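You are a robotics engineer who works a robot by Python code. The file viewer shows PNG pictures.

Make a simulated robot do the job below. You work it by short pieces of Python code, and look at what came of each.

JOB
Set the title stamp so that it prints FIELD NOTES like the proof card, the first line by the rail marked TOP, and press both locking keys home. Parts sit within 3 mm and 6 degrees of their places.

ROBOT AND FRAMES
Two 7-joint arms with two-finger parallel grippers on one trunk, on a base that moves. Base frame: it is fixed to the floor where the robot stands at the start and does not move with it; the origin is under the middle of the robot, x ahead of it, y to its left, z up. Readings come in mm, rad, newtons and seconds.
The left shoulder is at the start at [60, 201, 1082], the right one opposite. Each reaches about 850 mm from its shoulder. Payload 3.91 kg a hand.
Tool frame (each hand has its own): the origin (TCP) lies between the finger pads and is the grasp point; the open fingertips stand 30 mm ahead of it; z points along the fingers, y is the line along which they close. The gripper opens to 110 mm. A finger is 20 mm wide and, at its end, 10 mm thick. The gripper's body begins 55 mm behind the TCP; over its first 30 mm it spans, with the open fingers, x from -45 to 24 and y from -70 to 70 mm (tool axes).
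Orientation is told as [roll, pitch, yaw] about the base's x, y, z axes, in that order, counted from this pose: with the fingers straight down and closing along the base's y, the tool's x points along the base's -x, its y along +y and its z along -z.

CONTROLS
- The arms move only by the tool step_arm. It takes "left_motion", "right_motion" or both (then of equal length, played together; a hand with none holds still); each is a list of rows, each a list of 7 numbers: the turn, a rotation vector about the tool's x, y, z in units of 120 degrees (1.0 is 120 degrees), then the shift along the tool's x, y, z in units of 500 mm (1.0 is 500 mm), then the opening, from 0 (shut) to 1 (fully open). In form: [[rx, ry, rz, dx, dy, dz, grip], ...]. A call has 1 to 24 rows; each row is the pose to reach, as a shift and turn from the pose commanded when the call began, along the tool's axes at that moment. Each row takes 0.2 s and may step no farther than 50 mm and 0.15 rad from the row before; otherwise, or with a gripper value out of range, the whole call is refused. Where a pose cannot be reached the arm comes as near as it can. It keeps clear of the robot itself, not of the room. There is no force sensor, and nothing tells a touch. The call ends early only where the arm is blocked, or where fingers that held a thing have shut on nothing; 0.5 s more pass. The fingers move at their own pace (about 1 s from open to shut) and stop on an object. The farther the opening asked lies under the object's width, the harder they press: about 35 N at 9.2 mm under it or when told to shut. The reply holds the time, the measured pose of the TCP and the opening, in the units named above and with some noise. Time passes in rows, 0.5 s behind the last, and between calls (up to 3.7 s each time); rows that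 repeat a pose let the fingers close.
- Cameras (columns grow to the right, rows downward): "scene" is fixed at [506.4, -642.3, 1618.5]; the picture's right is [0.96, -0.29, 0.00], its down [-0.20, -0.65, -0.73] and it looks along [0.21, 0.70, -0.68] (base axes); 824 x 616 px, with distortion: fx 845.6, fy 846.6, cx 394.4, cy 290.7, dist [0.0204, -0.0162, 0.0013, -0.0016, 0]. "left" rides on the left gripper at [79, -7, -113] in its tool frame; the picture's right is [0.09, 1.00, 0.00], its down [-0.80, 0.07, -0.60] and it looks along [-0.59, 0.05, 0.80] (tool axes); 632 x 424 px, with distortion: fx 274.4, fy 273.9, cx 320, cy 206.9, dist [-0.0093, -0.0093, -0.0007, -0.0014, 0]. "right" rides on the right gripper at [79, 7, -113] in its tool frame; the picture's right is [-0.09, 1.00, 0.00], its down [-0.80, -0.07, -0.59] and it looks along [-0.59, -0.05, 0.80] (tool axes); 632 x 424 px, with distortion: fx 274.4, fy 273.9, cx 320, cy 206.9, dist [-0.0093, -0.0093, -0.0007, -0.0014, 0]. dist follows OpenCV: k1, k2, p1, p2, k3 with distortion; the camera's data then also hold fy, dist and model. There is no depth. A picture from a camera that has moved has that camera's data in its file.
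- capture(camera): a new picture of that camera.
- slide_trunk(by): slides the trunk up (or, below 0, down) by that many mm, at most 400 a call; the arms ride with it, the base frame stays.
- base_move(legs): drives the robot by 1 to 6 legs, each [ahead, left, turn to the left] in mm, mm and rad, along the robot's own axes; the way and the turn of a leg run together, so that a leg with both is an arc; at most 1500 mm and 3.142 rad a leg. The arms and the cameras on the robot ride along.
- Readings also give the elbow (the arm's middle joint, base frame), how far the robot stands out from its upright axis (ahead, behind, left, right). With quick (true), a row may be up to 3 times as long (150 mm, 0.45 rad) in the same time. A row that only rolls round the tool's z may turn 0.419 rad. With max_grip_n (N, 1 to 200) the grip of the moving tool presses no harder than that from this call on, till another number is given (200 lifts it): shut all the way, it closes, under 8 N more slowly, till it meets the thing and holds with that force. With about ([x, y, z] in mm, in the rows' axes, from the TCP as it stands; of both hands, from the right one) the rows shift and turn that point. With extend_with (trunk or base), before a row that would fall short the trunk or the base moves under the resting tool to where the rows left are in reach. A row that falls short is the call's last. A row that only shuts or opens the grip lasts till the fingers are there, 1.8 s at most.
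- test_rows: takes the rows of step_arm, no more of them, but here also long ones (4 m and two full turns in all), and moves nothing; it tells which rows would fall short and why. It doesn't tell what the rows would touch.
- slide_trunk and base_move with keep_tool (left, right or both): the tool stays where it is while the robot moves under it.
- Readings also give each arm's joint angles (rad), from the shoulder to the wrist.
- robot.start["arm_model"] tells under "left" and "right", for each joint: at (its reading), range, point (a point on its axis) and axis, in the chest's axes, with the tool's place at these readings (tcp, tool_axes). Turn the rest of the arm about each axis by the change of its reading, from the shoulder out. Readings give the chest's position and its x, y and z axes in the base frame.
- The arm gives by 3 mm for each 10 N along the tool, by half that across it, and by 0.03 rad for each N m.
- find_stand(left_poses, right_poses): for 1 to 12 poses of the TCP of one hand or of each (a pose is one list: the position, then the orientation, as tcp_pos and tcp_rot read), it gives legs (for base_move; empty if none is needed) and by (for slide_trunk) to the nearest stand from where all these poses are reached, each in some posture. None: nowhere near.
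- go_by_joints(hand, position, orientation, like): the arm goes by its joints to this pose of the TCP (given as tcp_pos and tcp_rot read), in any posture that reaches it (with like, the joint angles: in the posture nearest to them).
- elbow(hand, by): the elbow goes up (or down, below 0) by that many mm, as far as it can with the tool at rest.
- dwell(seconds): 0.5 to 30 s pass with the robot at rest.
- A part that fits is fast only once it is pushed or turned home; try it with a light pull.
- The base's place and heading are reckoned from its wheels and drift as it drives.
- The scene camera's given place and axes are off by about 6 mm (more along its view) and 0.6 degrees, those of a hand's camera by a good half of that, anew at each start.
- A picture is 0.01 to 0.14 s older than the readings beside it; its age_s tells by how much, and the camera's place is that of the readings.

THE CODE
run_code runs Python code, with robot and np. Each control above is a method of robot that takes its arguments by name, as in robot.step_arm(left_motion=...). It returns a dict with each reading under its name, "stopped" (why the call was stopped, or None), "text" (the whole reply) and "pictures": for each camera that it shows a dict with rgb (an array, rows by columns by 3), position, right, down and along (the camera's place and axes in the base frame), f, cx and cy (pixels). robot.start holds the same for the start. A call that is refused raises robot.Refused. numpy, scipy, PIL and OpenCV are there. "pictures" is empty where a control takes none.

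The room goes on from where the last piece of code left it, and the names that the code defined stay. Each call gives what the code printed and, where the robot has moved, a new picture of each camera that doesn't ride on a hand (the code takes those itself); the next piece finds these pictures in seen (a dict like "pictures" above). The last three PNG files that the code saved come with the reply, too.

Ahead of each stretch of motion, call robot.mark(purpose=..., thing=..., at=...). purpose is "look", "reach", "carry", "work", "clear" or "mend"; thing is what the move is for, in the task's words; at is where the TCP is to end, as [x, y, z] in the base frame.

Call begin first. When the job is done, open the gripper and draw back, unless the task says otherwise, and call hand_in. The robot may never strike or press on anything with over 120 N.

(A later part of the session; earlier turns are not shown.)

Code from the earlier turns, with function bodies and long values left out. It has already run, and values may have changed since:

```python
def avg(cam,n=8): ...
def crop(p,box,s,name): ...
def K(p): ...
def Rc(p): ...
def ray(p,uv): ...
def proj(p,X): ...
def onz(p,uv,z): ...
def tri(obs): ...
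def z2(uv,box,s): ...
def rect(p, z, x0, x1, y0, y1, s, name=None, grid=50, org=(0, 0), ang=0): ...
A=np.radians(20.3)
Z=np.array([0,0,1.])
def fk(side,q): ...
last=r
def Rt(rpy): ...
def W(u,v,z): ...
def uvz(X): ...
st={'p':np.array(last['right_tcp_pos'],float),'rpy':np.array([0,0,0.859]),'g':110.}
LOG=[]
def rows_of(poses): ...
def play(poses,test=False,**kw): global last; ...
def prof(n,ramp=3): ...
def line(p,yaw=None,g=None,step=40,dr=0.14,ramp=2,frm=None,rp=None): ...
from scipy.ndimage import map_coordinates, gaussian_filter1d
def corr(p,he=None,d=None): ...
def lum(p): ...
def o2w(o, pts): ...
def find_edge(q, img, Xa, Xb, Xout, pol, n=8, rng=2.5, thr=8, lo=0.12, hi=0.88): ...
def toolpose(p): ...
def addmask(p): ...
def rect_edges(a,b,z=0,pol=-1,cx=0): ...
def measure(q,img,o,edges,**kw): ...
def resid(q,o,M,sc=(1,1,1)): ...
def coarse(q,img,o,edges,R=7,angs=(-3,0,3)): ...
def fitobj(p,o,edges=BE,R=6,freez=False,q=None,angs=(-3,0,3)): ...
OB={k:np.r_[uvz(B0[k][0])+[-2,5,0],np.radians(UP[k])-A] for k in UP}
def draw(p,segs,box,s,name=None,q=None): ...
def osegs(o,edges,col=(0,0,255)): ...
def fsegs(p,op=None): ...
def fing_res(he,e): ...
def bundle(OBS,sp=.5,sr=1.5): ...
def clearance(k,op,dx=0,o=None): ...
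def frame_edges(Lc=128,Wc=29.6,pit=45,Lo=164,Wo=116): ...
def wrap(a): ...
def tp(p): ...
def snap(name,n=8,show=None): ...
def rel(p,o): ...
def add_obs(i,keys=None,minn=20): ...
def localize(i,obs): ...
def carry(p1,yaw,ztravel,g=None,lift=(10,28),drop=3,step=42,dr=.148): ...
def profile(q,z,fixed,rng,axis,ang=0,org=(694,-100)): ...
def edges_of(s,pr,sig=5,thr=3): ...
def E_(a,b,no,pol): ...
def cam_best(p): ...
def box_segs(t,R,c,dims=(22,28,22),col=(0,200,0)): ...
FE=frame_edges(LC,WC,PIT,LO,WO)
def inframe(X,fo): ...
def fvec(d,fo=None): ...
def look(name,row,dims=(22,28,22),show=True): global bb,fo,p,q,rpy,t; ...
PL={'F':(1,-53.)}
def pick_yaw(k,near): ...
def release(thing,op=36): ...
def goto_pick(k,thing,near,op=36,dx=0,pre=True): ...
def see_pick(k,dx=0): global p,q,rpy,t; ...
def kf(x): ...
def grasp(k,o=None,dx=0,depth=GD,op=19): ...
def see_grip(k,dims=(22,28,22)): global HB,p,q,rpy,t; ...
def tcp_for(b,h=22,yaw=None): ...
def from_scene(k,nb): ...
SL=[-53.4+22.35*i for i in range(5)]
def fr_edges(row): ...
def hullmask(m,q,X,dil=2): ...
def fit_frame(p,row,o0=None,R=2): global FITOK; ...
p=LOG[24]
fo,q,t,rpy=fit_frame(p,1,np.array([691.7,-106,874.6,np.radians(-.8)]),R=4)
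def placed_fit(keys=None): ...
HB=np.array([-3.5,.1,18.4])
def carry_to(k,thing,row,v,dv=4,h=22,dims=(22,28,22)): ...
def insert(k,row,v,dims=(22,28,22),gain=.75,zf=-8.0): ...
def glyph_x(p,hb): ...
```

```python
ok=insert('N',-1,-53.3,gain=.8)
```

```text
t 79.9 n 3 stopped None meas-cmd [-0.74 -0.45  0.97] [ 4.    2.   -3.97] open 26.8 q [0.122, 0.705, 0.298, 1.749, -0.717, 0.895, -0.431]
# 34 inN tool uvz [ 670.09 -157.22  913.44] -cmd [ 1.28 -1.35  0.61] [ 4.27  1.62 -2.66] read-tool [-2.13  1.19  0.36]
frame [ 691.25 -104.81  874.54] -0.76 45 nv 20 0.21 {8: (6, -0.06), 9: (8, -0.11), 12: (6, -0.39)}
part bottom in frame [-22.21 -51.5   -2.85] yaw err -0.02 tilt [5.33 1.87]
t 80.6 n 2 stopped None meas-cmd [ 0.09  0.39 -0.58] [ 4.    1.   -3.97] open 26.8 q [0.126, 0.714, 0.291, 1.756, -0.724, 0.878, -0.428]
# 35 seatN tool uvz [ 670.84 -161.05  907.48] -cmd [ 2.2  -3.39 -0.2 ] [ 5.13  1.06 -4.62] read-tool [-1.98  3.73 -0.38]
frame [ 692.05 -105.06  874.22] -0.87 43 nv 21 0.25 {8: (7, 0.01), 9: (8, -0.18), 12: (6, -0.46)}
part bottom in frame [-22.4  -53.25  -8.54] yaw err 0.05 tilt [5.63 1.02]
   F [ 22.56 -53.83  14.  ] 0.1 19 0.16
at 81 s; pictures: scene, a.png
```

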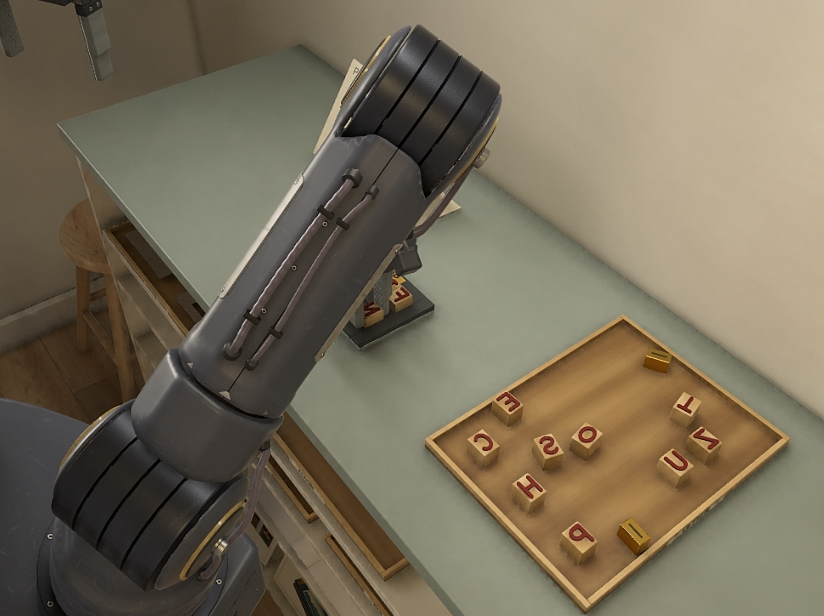

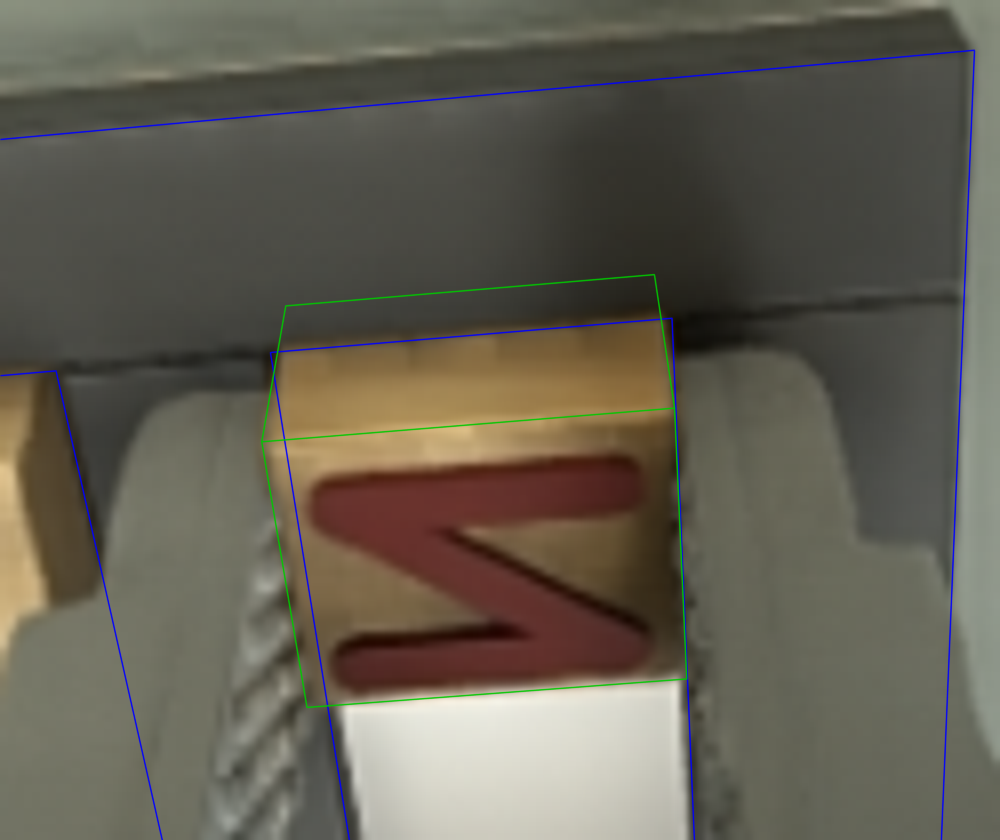

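```python
FR=np.array([691.6,-105.4,874.5,np.radians(-.78)])
play(release('letter N',33)); goto_pick('O','letter O',np.radians(121),op=36,dx=1.5); o=see_pick('O'); print(clearance('O',37,.6))
```

```text
t 81.4 n 1 stopped None meas-cmd [ 1.49  0.29 -0.38] [ 6.    1.   -3.97] open 32.9 q [0.129, 0.712, 0.291, 1.754, -0.723, 0.88, -0.431]
t 84.9 n 12 stopped None meas-cmd [-1.39  0.53  1.03] [ 7.    2.   -4.99] open 35.9 q [0.827, 0.473, 0.309, 1.67, -0.565, 0.908, -1.473]
# 36 preO tool uvz [ 748.32 -452.46  924.62] -cmd [ 0.22 -0.63 -0.45] [ 7.1   1.72 -5.83] read-tool [-1.34  1.61  1.48]
used ['T', 'P', 'H'] vis-cmd [ 0.42 -1.59  0.12] target shift [0.07 0.11 0.   0.82] 25 0.59 in tool [-0.41 -0.22 40.12]
{(-1, 'S'): np.float64(4.6)}
at 85 s; pictures: scene, a.png
```

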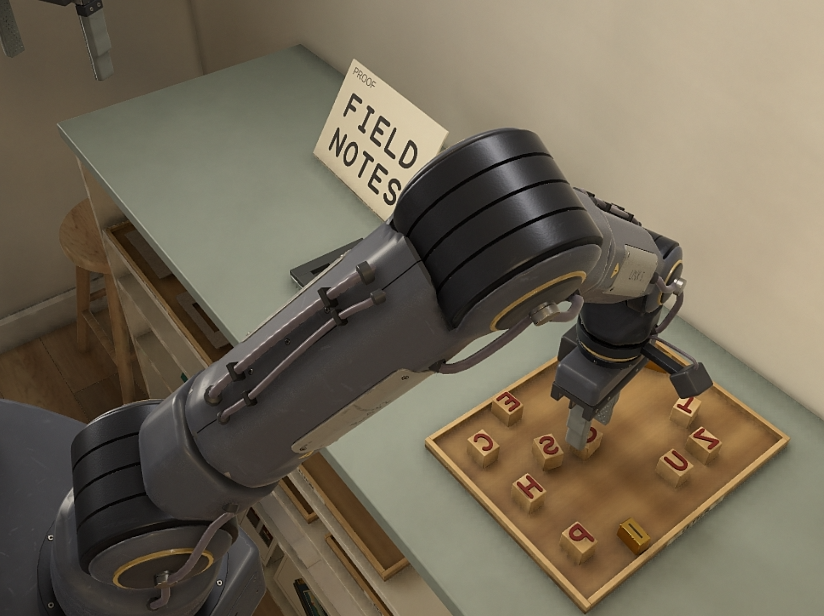

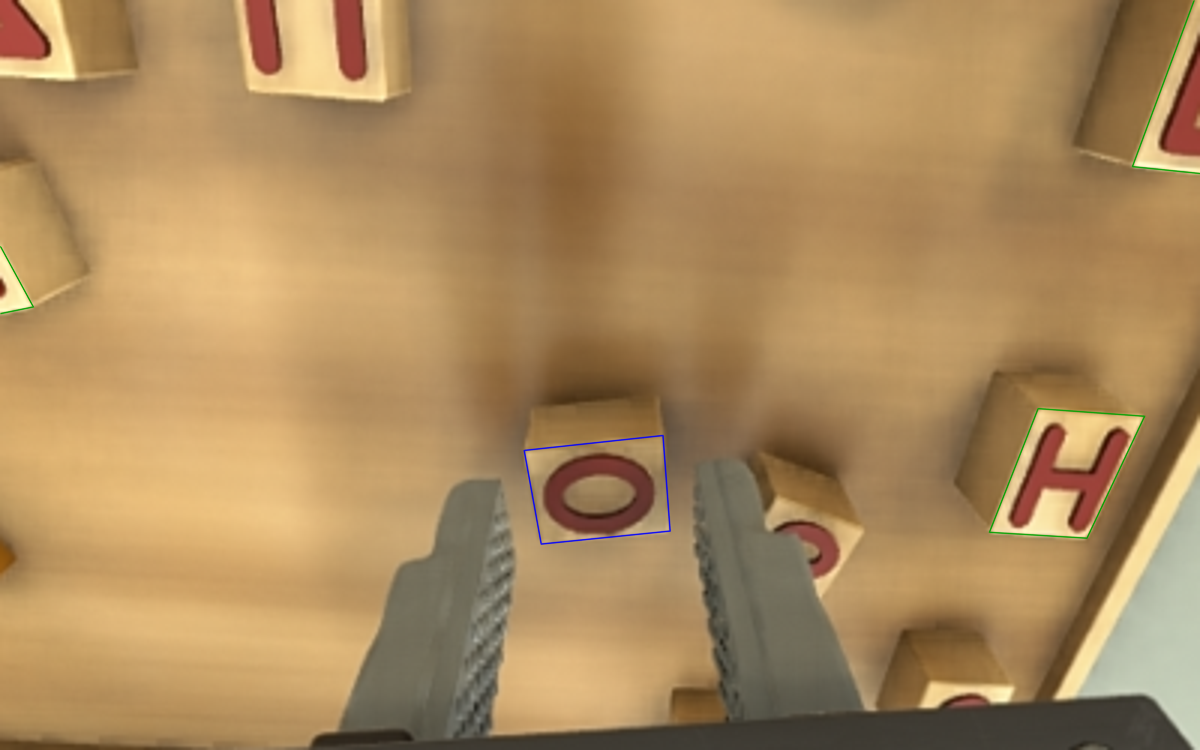

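```python
def grip_ok():
    gx,w=glyph_x(p,HB); print('glyph',gx+.55,w,HB)
    ok=26<p['open']<27.6 and abs(gx+.55-HB[0])<1.3 and 17<HB[2]<21.5
    if ok: HB[0]=gx+.55
    else: print('CHECK GRIP')
    return ok
grasp('O',dx=1,depth=10.2); see_grip('O')
if grip_ok(): carry_to('O','letter O',-1,SL[1])
```

```text
t 86.7 n 5 stopped None meas-cmd [-0.27 -0.35  0.6 ] [ 4.   -7.   -1.27] open 26.6 q [0.834, 0.513, 0.297, 1.677, -0.583, 0.855, -1.473]
# 37 gripO tool uvz [ 748.81 -452.2   903.99] -cmd [ 0.87 -0.83 -0.81] [ 3.17 -4.06 -1.77] read-tool [-1.25  0.6   1.41]
['T', 'P', 'H'] expected in tool [-0.03  0.2  19.07]
glyph 0.04462384004098863 18.050000000000257 [-0.03  0.1  19.07]
t 90.5 n 14 stopped None meas-cmd [ 0.46  0.88 -0.47] [ 3.    0.   -1.48] open 26.6 q [0.094, 0.745, 0.335, 1.686, -0.726, 0.946, -0.394]
# 38 mouthO tool uvz [ 671.1  -133.29  919.23] -cmd [ 2.66 -1.2   0.46] [ 3.37  1.84 -1.37] read-tool [-1.93  1.87 -0.93]
frame [ 691.28 -105.65  873.92] -0.8 58 nv 23 0.14 {8: (8, -0.03), 9: (8, -0.05), 12: (6, -0.12), 13: (1, -0.34)}
part bottom in frame [-21.89 -26.76   3.66] yaw err 0.11 tilt [4.36 0.64]
   F [ 22.54 -53.84  14.  ] -0.4 32 0.23
   I [ 22.45 -30.94  14.  ] 0.3 25 0.63
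   N [-22.34 -53.76  14.  ] -0.4 32 0.28
at 91 s; pictures: scene, a.png
```

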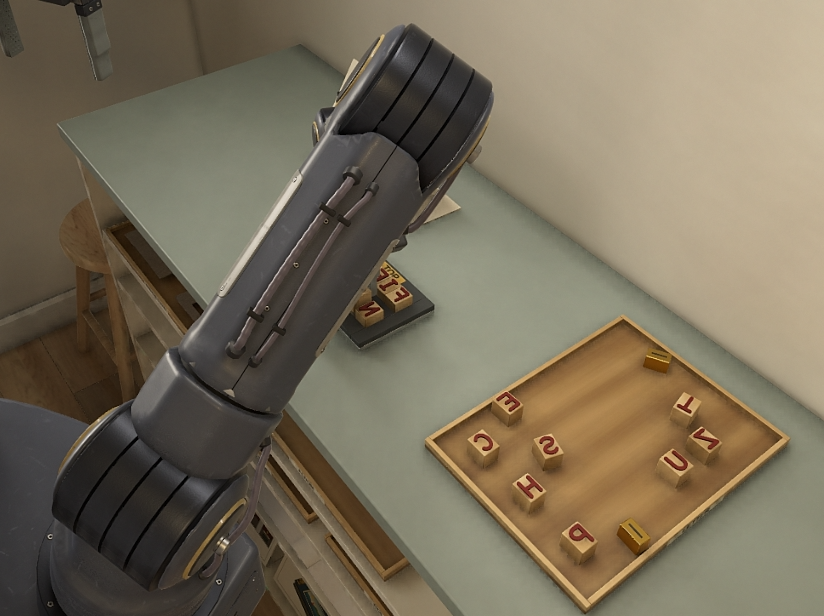

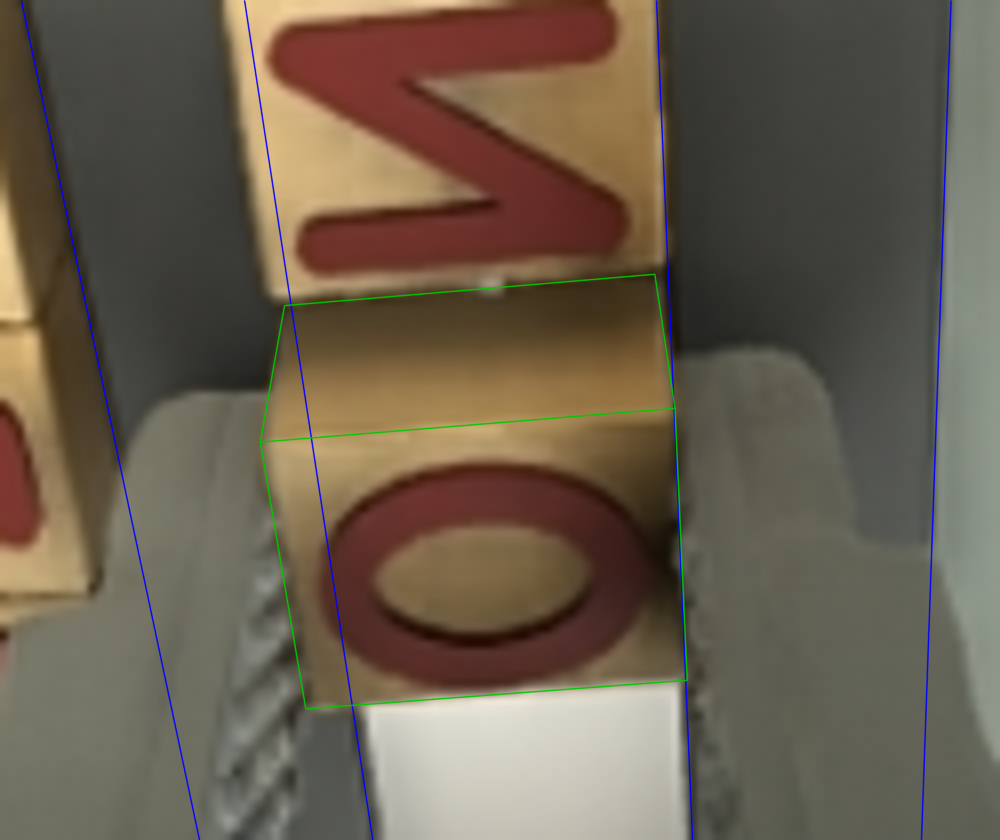

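```python
ok=insert('O',-1,-31.2,gain=.8)
```

```text
t 91.5 n 3 stopped None meas-cmd [ 0.48 -0.97 -0.21] [ 3.    2.   -0.33] open 26.6 q [0.094, 0.756, 0.325, 1.696, -0.737, 0.925, -0.386]
# 39 inO tool uvz [ 669.8  -134.76  910.92] -cmd [ 1.81 -2.67 -1.2 ] [ 2.99  3.41 -1.41] read-tool [-1.7   1.6   0.98]
frame [ 691.27 -105.53  874.68] -0.81 57 nv 23 0.15 {8: (8, -0.03), 9: (8, -0.08), 12: (5, -0.19), 13: (2, -0.33)}
part bottom in frame [-22.75 -28.04  -3.98] yaw err 0.09 tilt [4.23 2.49]
t 92.1 n 2 stopped None meas-cmd [ 0.9  -1.52  0.71] [ 1.    0.   -0.33] open 26.6 q [0.101, 0.754, 0.321, 1.707, -0.74, 0.913, -0.387]
# 40 seatO tool uvz [ 670.2  -136.62  909.11] -cmd [ 2.13 -1.37  1.02] [ 3.45 -0.41 -1.59] read-tool [-1.81 -0.38 -0.31]
frame [ 691.61 -105.4   874.45] -0.81 53 nv 22 0.17 {8: (8, -0.01), 9: (8, -0.13), 12: (6, -0.37)}
part bottom in frame [-22.76 -31.27  -6.91] yaw err 0.09 tilt [ 3.09 -0.14]
   F [ 22.54 -53.78  14.  ] -0.2 32 0.18
   I [ 22.35 -30.78  14.  ] 0.3 19 0.51
   N [-22.38 -53.77  14.  ] -0.1 25 0.19
at 92 s; pictures: scene, a.png
```

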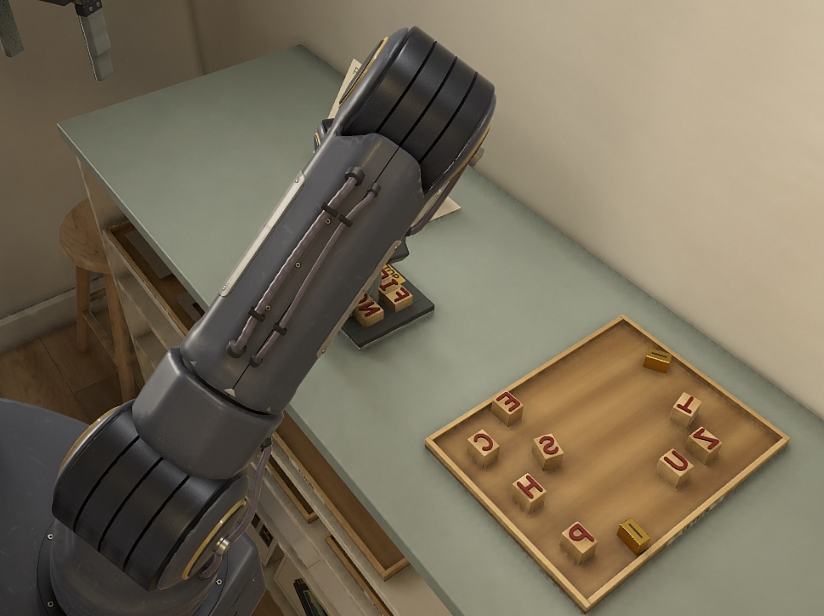

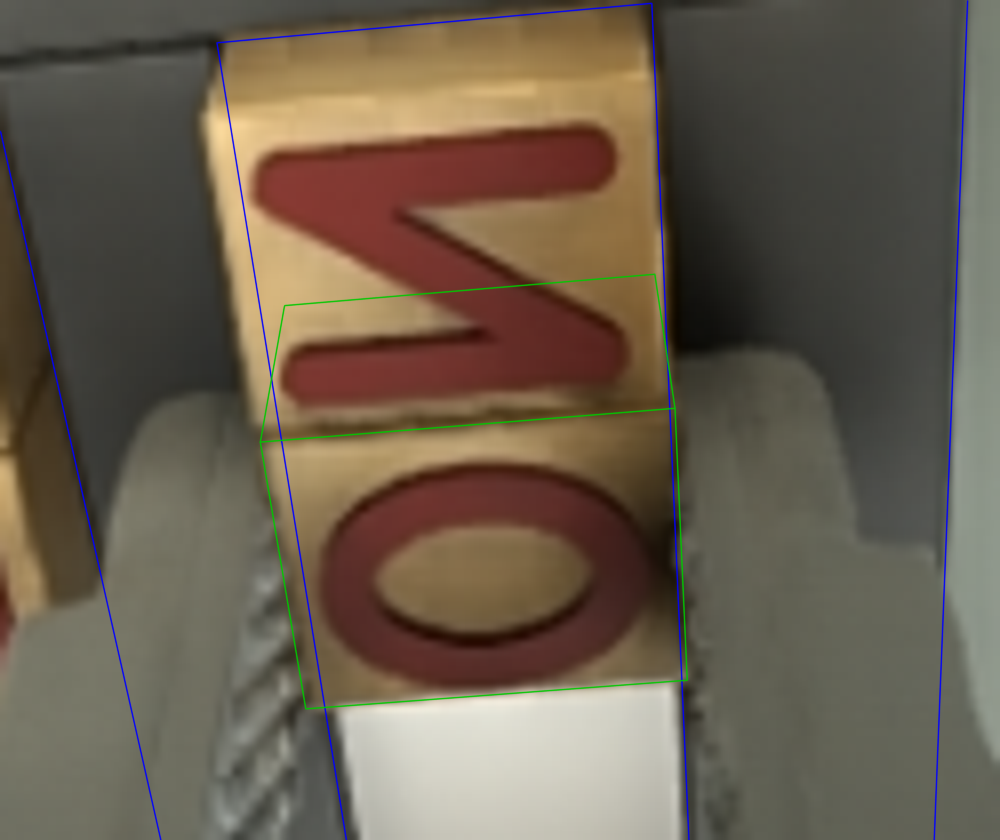

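```python
def release(thing,op=36,dz=0):
    robot.mark(purpose='clear',thing=thing,at=(st['p']+Z*24).round(0).tolist())
    p0,r0=st['p']+Z*dz,st['rpy'].copy()
    return ([(p0,r0,st['g'])] if dz else [])+[(p0,r0,op)]
play(release('letter O',33,-.9)); goto_pick('T','letter T',np.radians(-56),op=36,dx=1); o=see_pick('T'); print(clearance('T',37,.6))
```

```text
t 93.0 n 2 stopped None meas-cmd [ 0.3  -0.22  0.21] [ 3.    2.   -0.33] open 32.9 q [0.099, 0.756, 0.321, 1.707, -0.74, 0.913, -0.386]
t 98.6 n 23 stopped None meas-cmd [-1.4  -0.39 -1.47] [-6.    3.   -2.15] open 35.9 q [0.513, 0.773, -0.262, 1.049, -0.098, 1.119, 1.182]
# 41 preT tool uvz [ 870.8  -490.82  924.26] -cmd [ 0.43  0.04 -0.81] [-5.53  3.61 -0.16] read-tool [-1.88  0.08 -0.66]
used ['U'] vis-cmd [ 0.11  0.   -0.72] target shift [ 0.28  0.41  0.   -0.27] 32 0.27 in tool [ 1.2   0.49 39.29]
{}
at 99 s; pictures: scene, a.png
```

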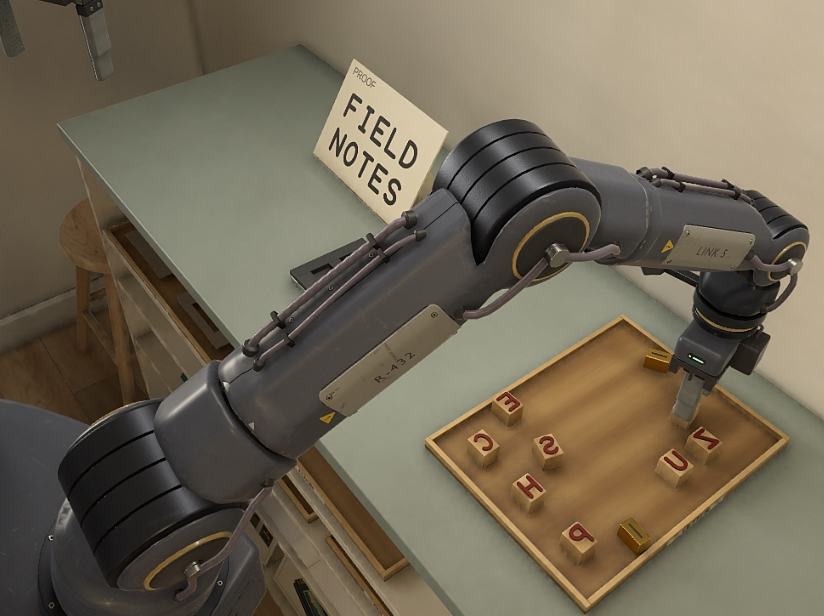

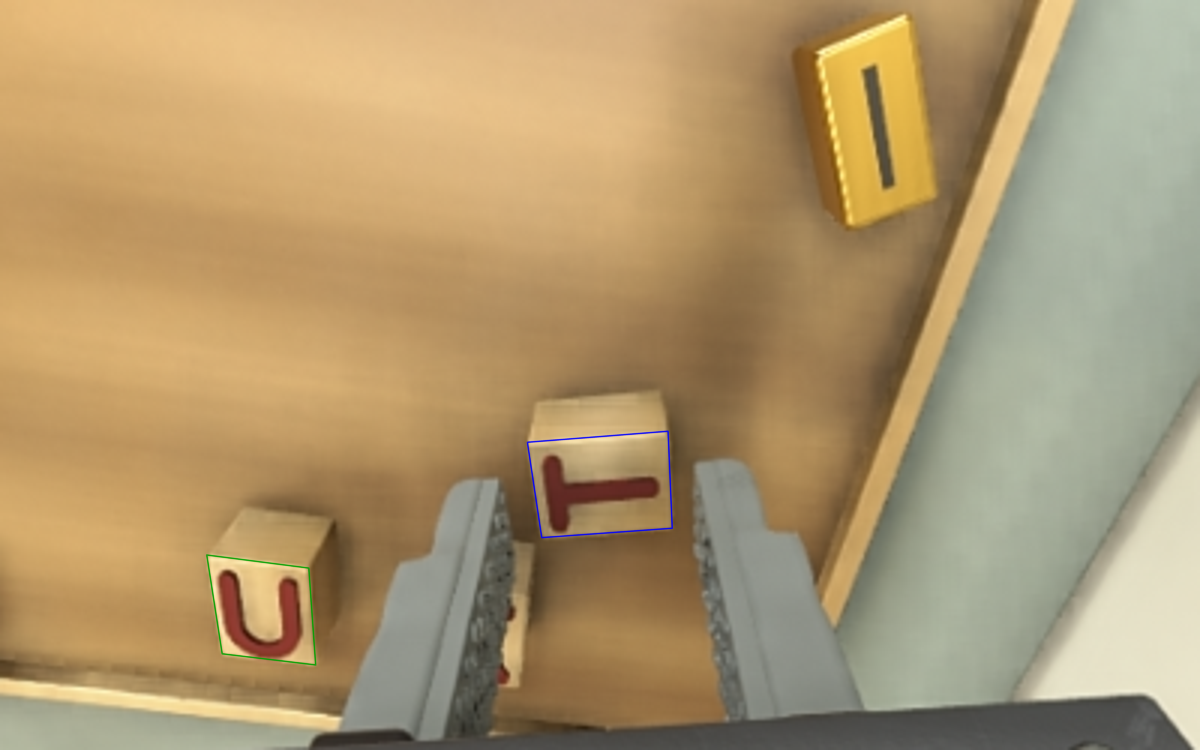

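```python
k1=OB['K1']; c=W(*k1[:3]); rect(q,k1[2],-20,20,-20,20,20,'b.png',5,org=c[:2],ang=k1[3]+A)
OB['T']=o
grasp('T',dx=.6,depth=10.2); see_grip('T')
if grip_ok(): carry_to('T','letter T',-1,-8.9)
```

```text
t 100.2 n 5 stopped None meas-cmd [-1.43 -1.77 -0.2 ] [-2.   -4.    3.29] open 26.8 q [0.518, 0.801, -0.264, 1.065, -0.096, 1.068, 1.185]
# 42 gripT tool uvz [ 869.8  -490.62  905.11] -cmd [-0.68 -0.56 -0.2 ] [-0.49 -3.89  1.97] read-tool [-1.28 -0.61 -0.01]
['U'] expected in tool [ 1.03  1.21 20.1 ]
glyph -0.34216211720322964 17.350000000000247 [ 1.03  0.1  20.1 ]
CHECK GRIP
at 100 s; pictures: scene, b.png, a.png
```

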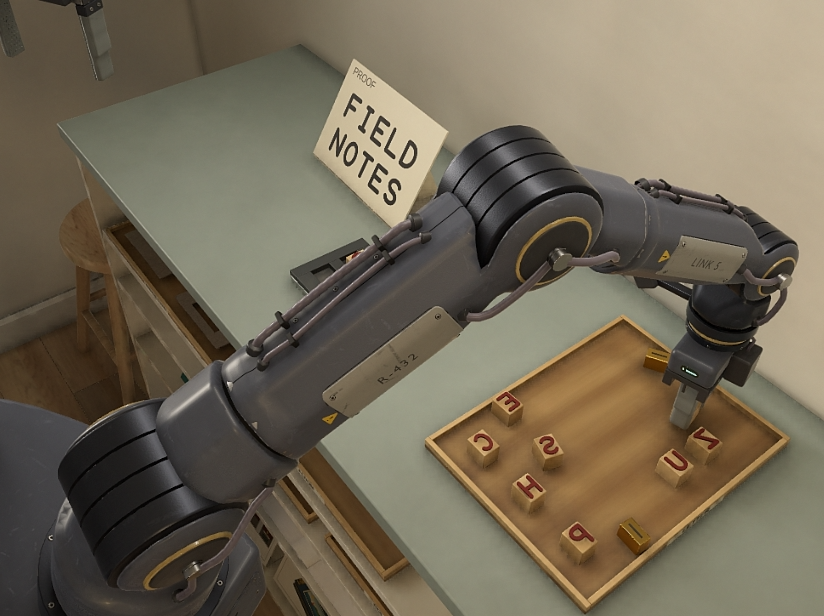

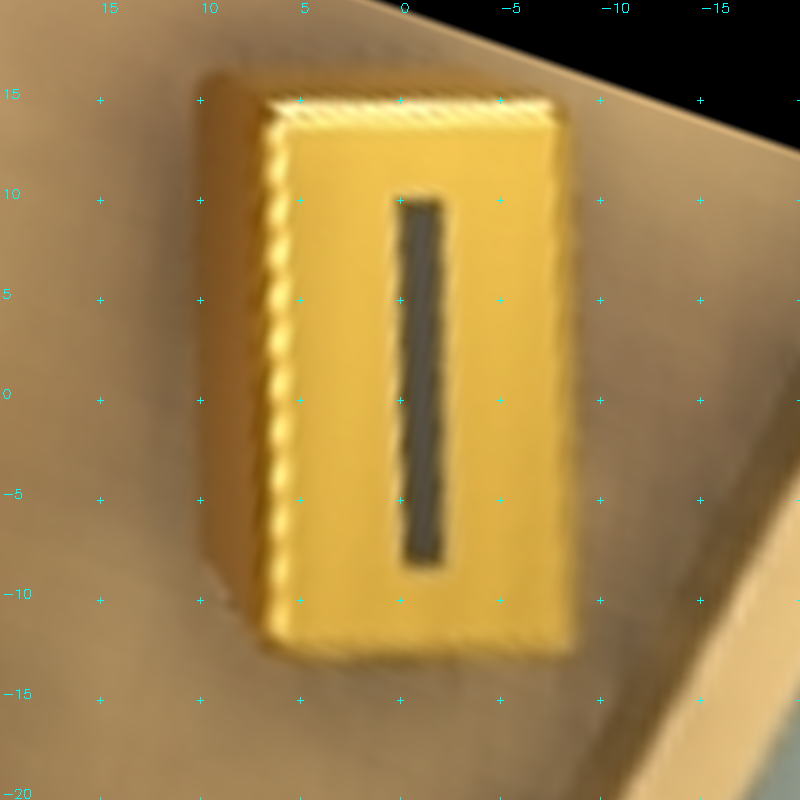

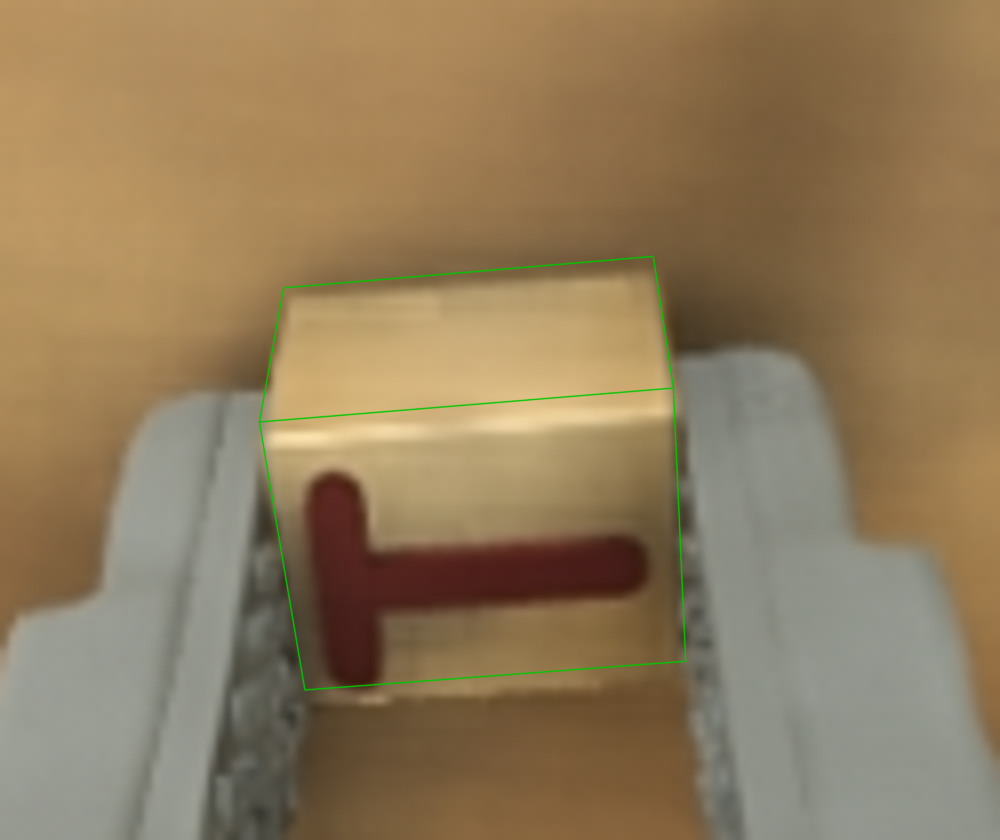

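```python
HB[2]=19.4; HB[0]=glyph_x(p,HB)[0]+.55; print(HB)
carry_to('T','letter T',-1,-8.9)
```

```text
[ 0.06  0.1  19.4 ]
t 105.9 n 23 stopped None meas-cmd [ 1.46 -1.21  0.1 ] [ 2.    0.   -4.48] open 26.8 q [0.042, 0.744, 0.344, 1.63, -0.691, 1.007, -0.386]
t 106.7 n 2 stopped None meas-cmd [ 0.26 -1.31  0.8 ] [ 2.    0.   -5.48] open 26.8 q [0.044, 0.778, 0.323, 1.641, -0.714, 0.962, -0.372]
# 43 mouthT tool uvz [ 669.5  -113.06  919.37] -cmd [ 0.76 -3.13  0.27] [ 2.44  1.52 -3.96] read-tool [-0.97  1.81  0.53]
frame [ 691.88 -105.26  874.38] -0.9 55 nv 12 0.12 {12: (6, 0.05), 13: (6, -0.07)}
part bottom in frame [-23.23  -6.33   3.73] yaw err 0.01 tilt [3.39 0.53]
   F [ 22.55 -53.99  14.  ] 0.1 32 0.22
   I [ 22.44 -31.33  14.  ] 0.0 32 0.67
   E1 [22.62 -9.01 14.  ] -0.5 26 0.62
   N [-22.38 -54.08  14.  ] -0.1 32 0.22
   O [-22.81 -31.33  14.  ] -0.2 32 0.39
at 107 s; pictures: scene, a.png
```

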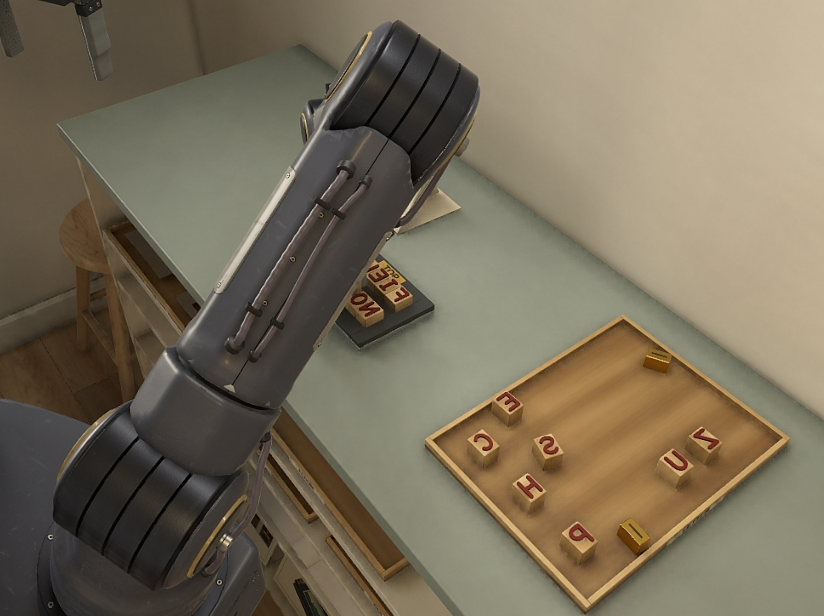

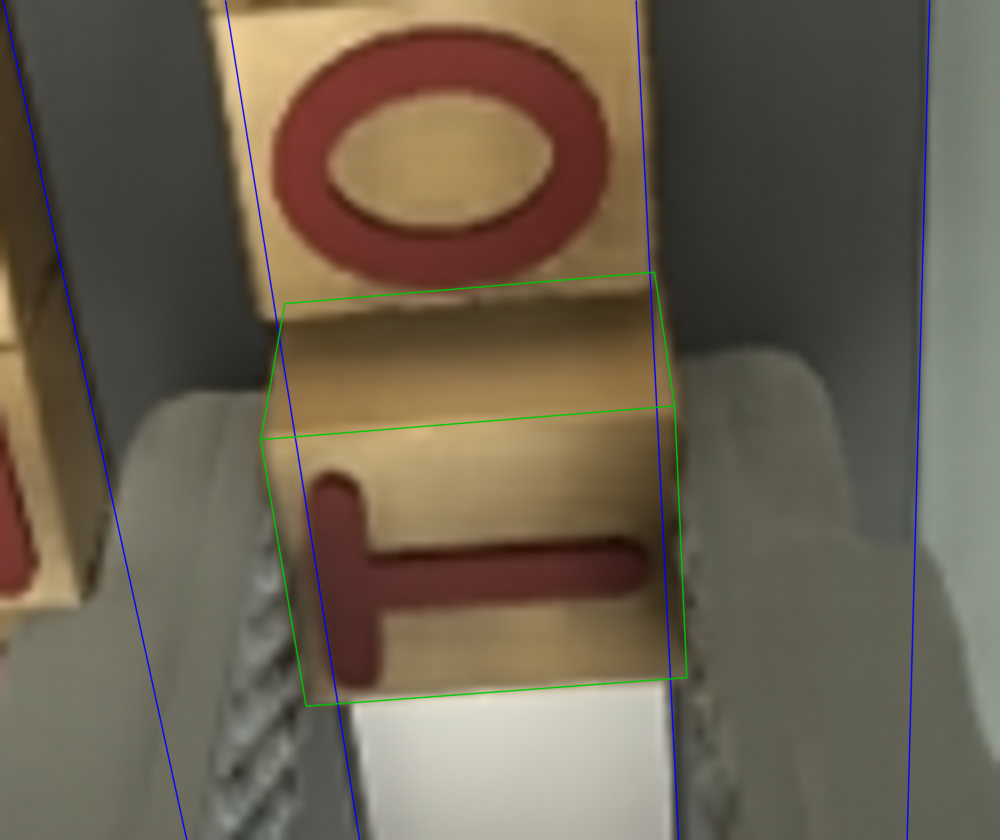

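```python
ok=insert('T',-1,-9.1,gain=.7,zf=-8.2)
o=OB['E2']; g=o2w(o,[0,1,40])[0]
for near in (203,23):
    ps=carry(g,pick_yaw('E2',np.radians(near)),945,st['g'],lift=(8,22)); ps+=line(g-20*Z,frm=ps[-1]); print(near,np.degrees(ps[-1][1][2]),len(ps),play(ps,test=True))
```

```text
t 107.6 n 3 stopped None meas-cmd [ 0.64 -0.89  0.93] [ 2.    0.   -4.43] open 26.8 q [0.045, 0.792, 0.316, 1.639, -0.721, 0.948, -0.37]
# 44 inT tool uvz [ 670.47 -113.17  913.91] -cmd [ 1.19 -3.23  1.54] [ 3.61  0.78 -3.96] read-tool [-0.89  2.17 -0.61]
frame [ 691.51 -105.35  875.16] -0.92 54 nv 12 0.11 {12: (6, -0.03), 13: (6, 0.04)}
part bottom in frame [-22.02  -6.13  -3.46] yaw err 0.07 tilt [3.8  0.27]
t 108.4 n 2 stopped None meas-cmd [ 0.18 -0.01  1.17] [ 2.   -2.   -4.43] open 26.8 q [0.051, 0.794, 0.311, 1.649, -0.728, 0.932, -0.368]
# 45 seatT tool uvz [ 670.7  -114.37  907.91] -cmd [ 1.69 -1.47  0.27] [ 1.34 -1.52 -4.9 ] read-tool [-1.53  1.39  0.89]
frame [ 691.86 -104.71  874.49] -0.95 52 nv 12 0.12 {12: (6, -0.02), 13: (6, 0.04)}
part bottom in frame [-22.53  -8.87  -7.67] yaw err 0.07 tilt [ 3.01 -1.83]
   F [ 22.56 -54.04  14.  ] 0.0 32 0.19
   I [ 22.45 -31.35  14.  ] 0.4 31 0.62
   E1 [22.55 -9.01 14.  ] -0.5 18 0.44
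   N [-22.31 -54.19  14.  ] 0.1 32 0.19
   O [-22.85 -31.42  14.  ] 0.2 26 0.42
203 203.16279685503324 16 every row is in reach
Traceback (most recent call last):
  File "code57", line 5, in <module>
    ps=carry(g,pick_yaw('E2',np.radians(near)),945,st['g'],lift=(8,22)); ps+=line(g-20*Z,frm=ps[-1]); print(near,np.degrees(ps[-1][1][2]),len(ps),play(ps,test=True))
                                                                                                                                                  ~~~~^^^^^^^^^^^^^^
  File "code9", line 20, in play
    if test: return robot.test_rows(right_motion=rows)['text']
                    ~~~~~~~~~~~~~~~^^^^^^^^^^^^^^^^^^^
Refused: the rows must be a list of 1 to 24 entries
at 108 s; pictures: scene, a.png
```

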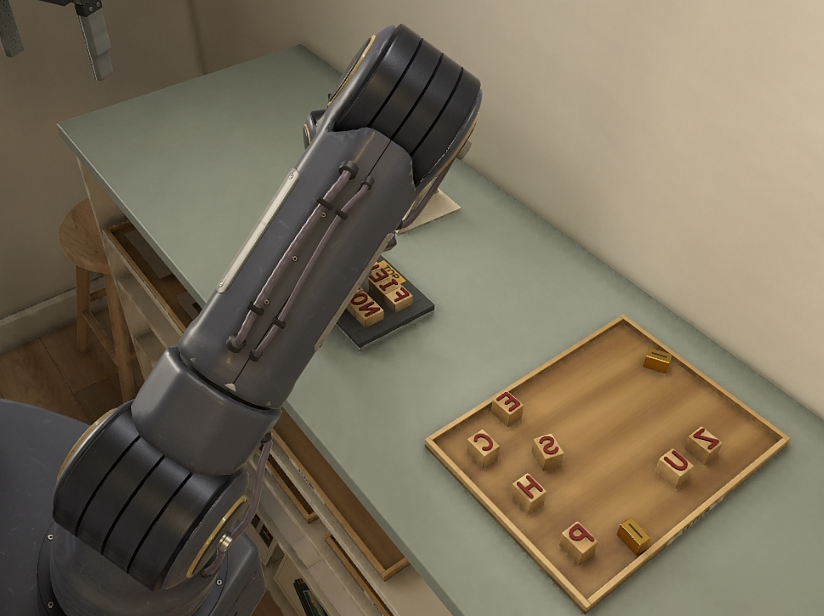

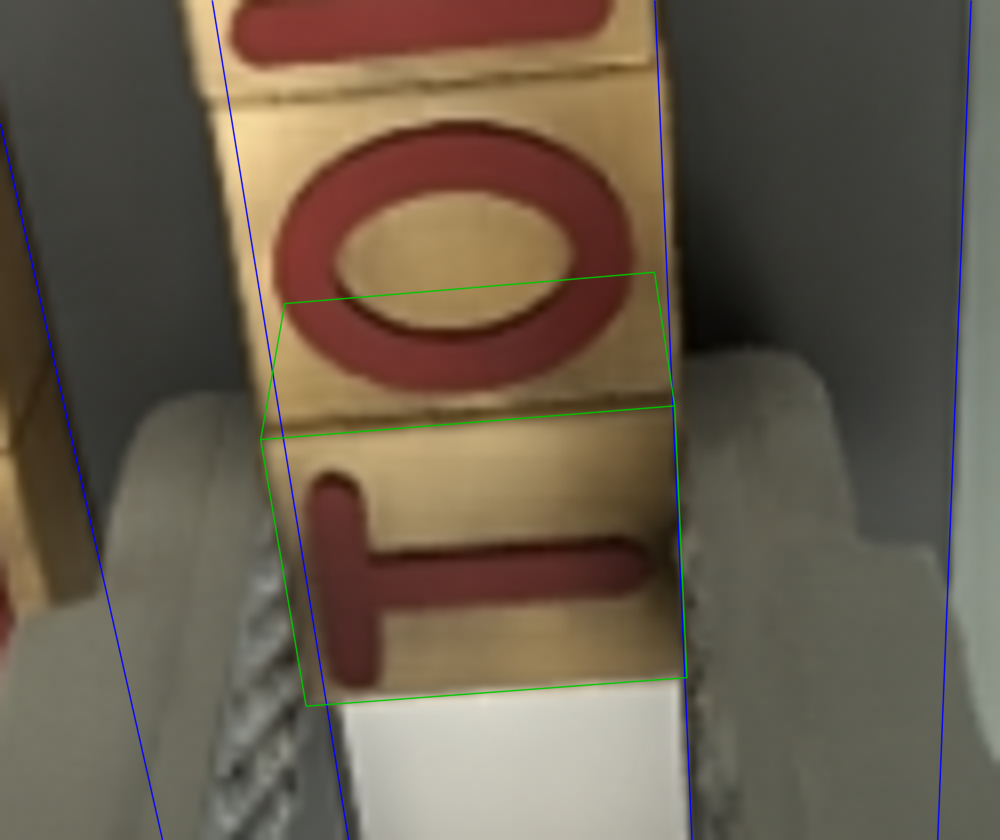

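```python
FR=np.array([691.6,-105.3,874.5,np.radians(-.88)])
play(release('letter T',33)); goto_pick('E2','second letter E',np.radians(203),op=36,dx=1); o=see_pick('E2'); print(clearance('E2',37,.6), last['right_elbow'])
```

```text
t 109.2 n 1 stopped None meas-cmd [ 1.28 -0.31  0.17] [ 2.    0.   -4.43] open 32.7 q [0.051, 0.796, 0.311, 1.649, -0.728, 0.932, -0.368]
t 112.7 n 15 stopped None meas-cmd [-0.67 -1.81 -0.67] [ 2.   -2.   -0.67] open 35.9 q [0.894, 0.492, 0.63, 1.848, -0.799, 0.93, -2.517]
# 46 preE2 tool uvz [ 710.05 -370.1   924.88] -cmd [ 0.51 -1.45 -0.19] [ 1.75  0.12 -1.18] read-tool [-1.77 -0.02 -0.48]
used ['S'] vis-cmd [ 0.86 -1.51  0.03] target shift [-0.15  0.3   0.   -1.03] 22 0.44 in tool [ 0.07 -1.94 40.03]
{} [660.5, -313.4, 1318.7]
at 113 s; pictures: scene, a.png
```

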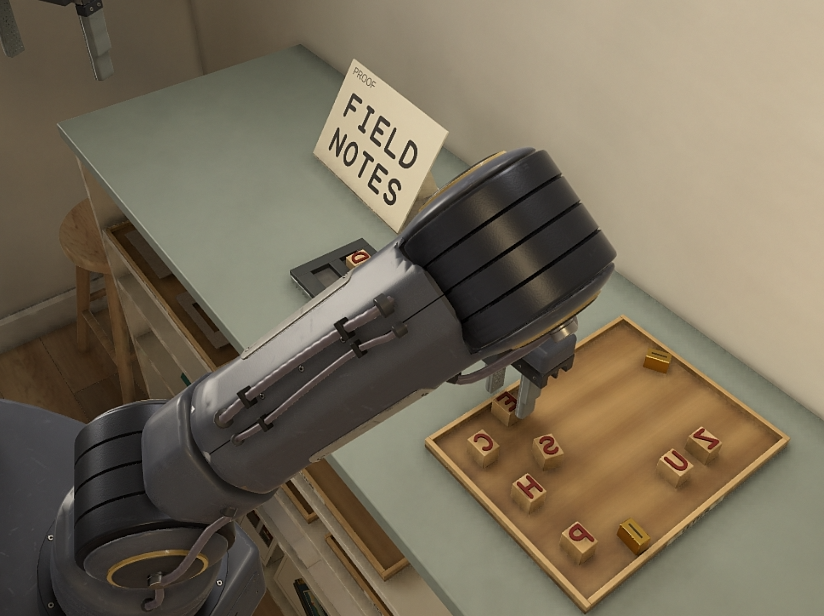

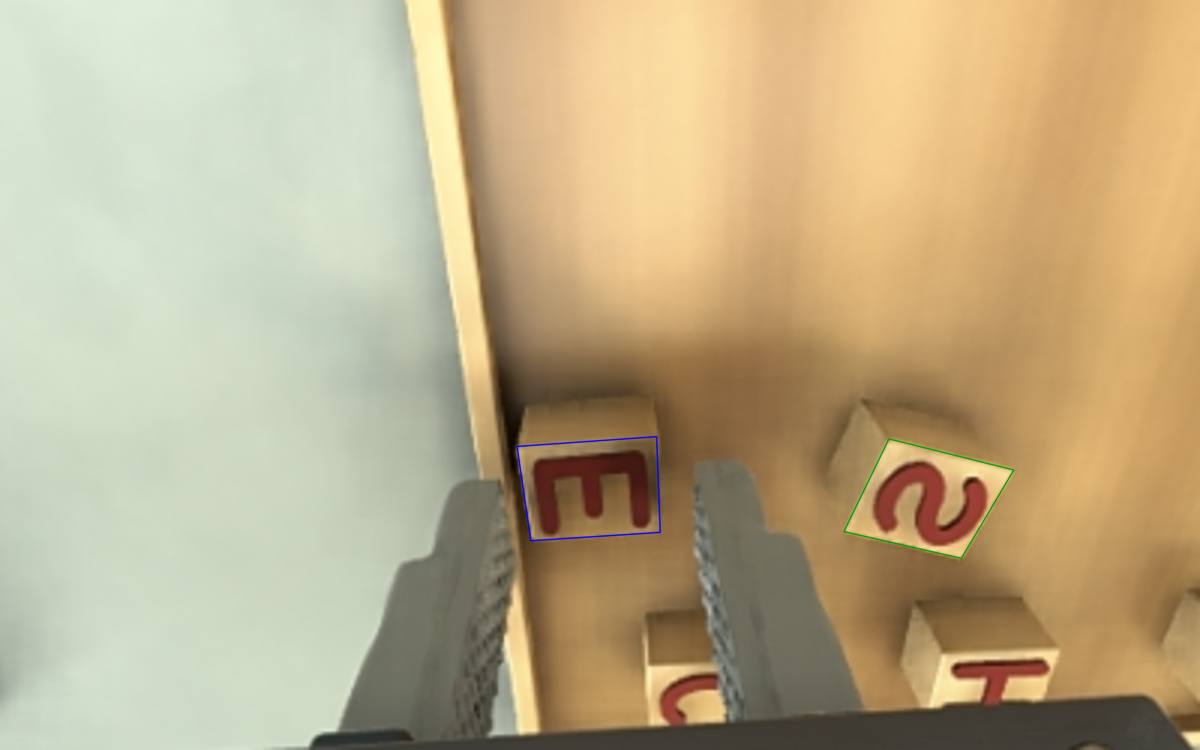

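```python
grasp('E2',dx=.8,depth=10); see_grip('E2')
if grip_ok(): carry_to('E2','second letter E',-1,13.2,dv=4.5)
```

```text
t 114.5 n 5 stopped None meas-cmd [ 0.15 -1.36  0.25] [ 2.   -4.   -2.31] open 26.7 q [0.878, 0.539, 0.599, 1.852, -0.845, 0.89, -2.48]
# 47 gripE2 tool uvz [ 711.51 -368.25  905.49] -cmd [ 2.29 -0.52  0.44] [ 2.98 -2.73 -3.11] read-tool [-2.62 -0.81 -0.19]
['S'] expected in tool [ 1.07  0.14 20.18]
glyph -1.3795155277263624 18.20000000000026 [ 1.07  0.1  20.18]
CHECK GRIP
at 115 s; pictures: scene, a.png
```

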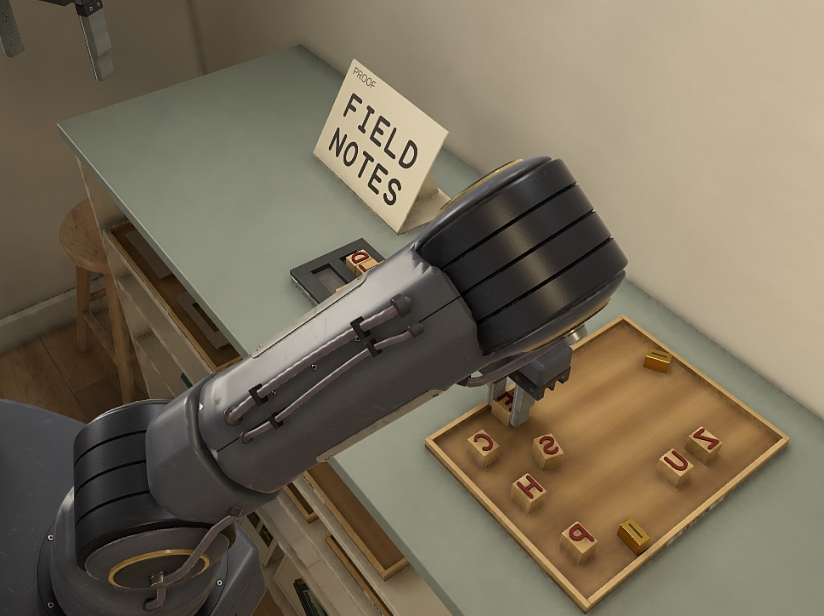

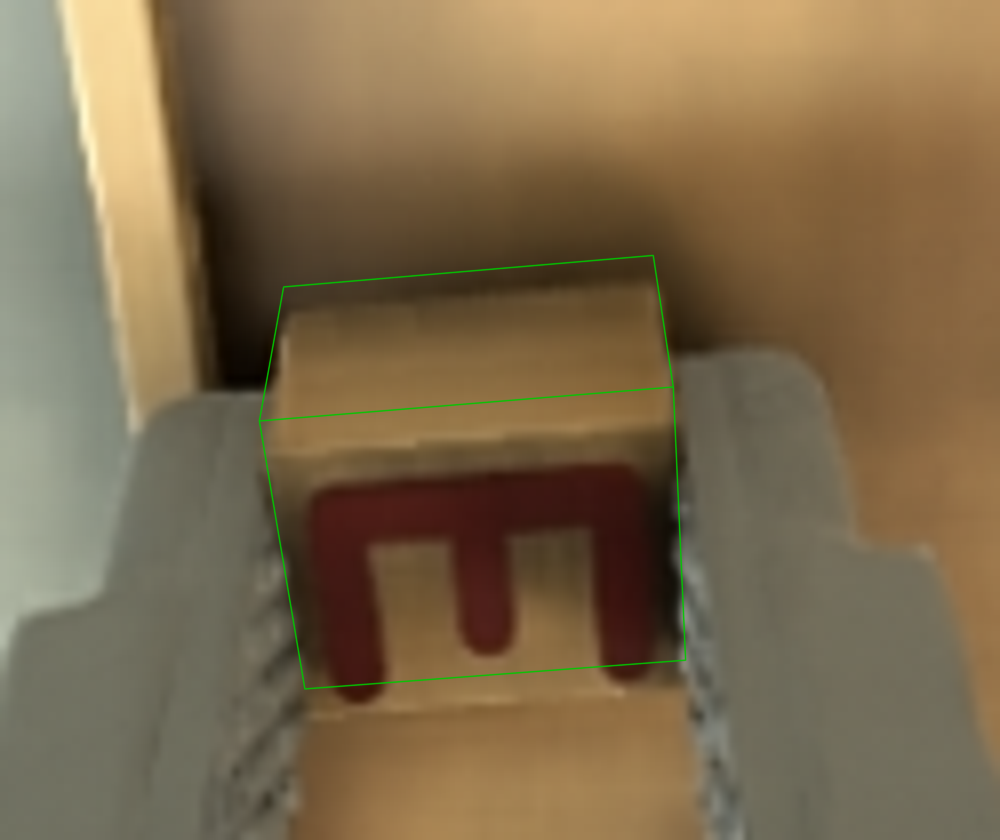

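```python
i=len(LOG)-1; obs=add_obs(i,['S','H','P','U','C'],minn=10); t,rpy,d=localize(i,[(OB[j],M) for _,j,M in obs]); print([j for _,j,_ in obs],Rt(rpy).T@(W(*OB['E2'][:3])-t))
HB[2]=19.5; HB[0]=-1; HB[0]=glyph_x(p,HB)[0]+.55; print(HB)
carry_to('E2','second letter E',-1,13.2,dv=4.5); print(glyph_x(p,HB))
```

```text
['S', 'P'] [-0.6  -0.14 19.19]
[-0.97  0.1  19.5 ]
t 118.3 n 17 stopped None meas-cmd [-0.51  0.43 -0.4 ] [ 2.   -1.   -2.74] open 26.7 q [0.0, 0.824, 0.319, 1.58, -0.705, 0.981, -0.354]
# 48 mouthE2 tool uvz [670.09 -88.62 916.99] -cmd [ 1.03 -0.39 -2.21] [ 1.83 -2.58 -5.7 ] read-tool [-1.36  0.97  1.81]
frame [ 691.25 -105.71  874.5 ] -0.84 72 nv 25 0.12 {10: (5, 0.01), 12: (6, -0.07), 13: (6, 0.09), 15: (8, 0.02)}
part bottom in frame [-22.63  18.38   2.58] yaw err -0.08 tilt [ 3.18 -1.55]
   F [ 22.56 -53.71  14.  ] 0.0 32 0.18
   I [ 22.47 -31.13  14.  ] 0.1 32 0.74
   E1 [22.62 -8.92 14.  ] -0.3 31 0.65
   L [22.67 13.32 14.  ] -0.5 26 0.57
   N [-22.35 -53.86  14.  ] -0.2 23 0.18
   O [-22.78 -31.21  14.  ] -0.2 32 0.65
   T [-22.59  -9.02  14.  ] -0.1 32 0.39
(np.float64(-1.374999999999615), np.float64(17.60000000000025))
at 118 s; pictures: scene, a.png
```

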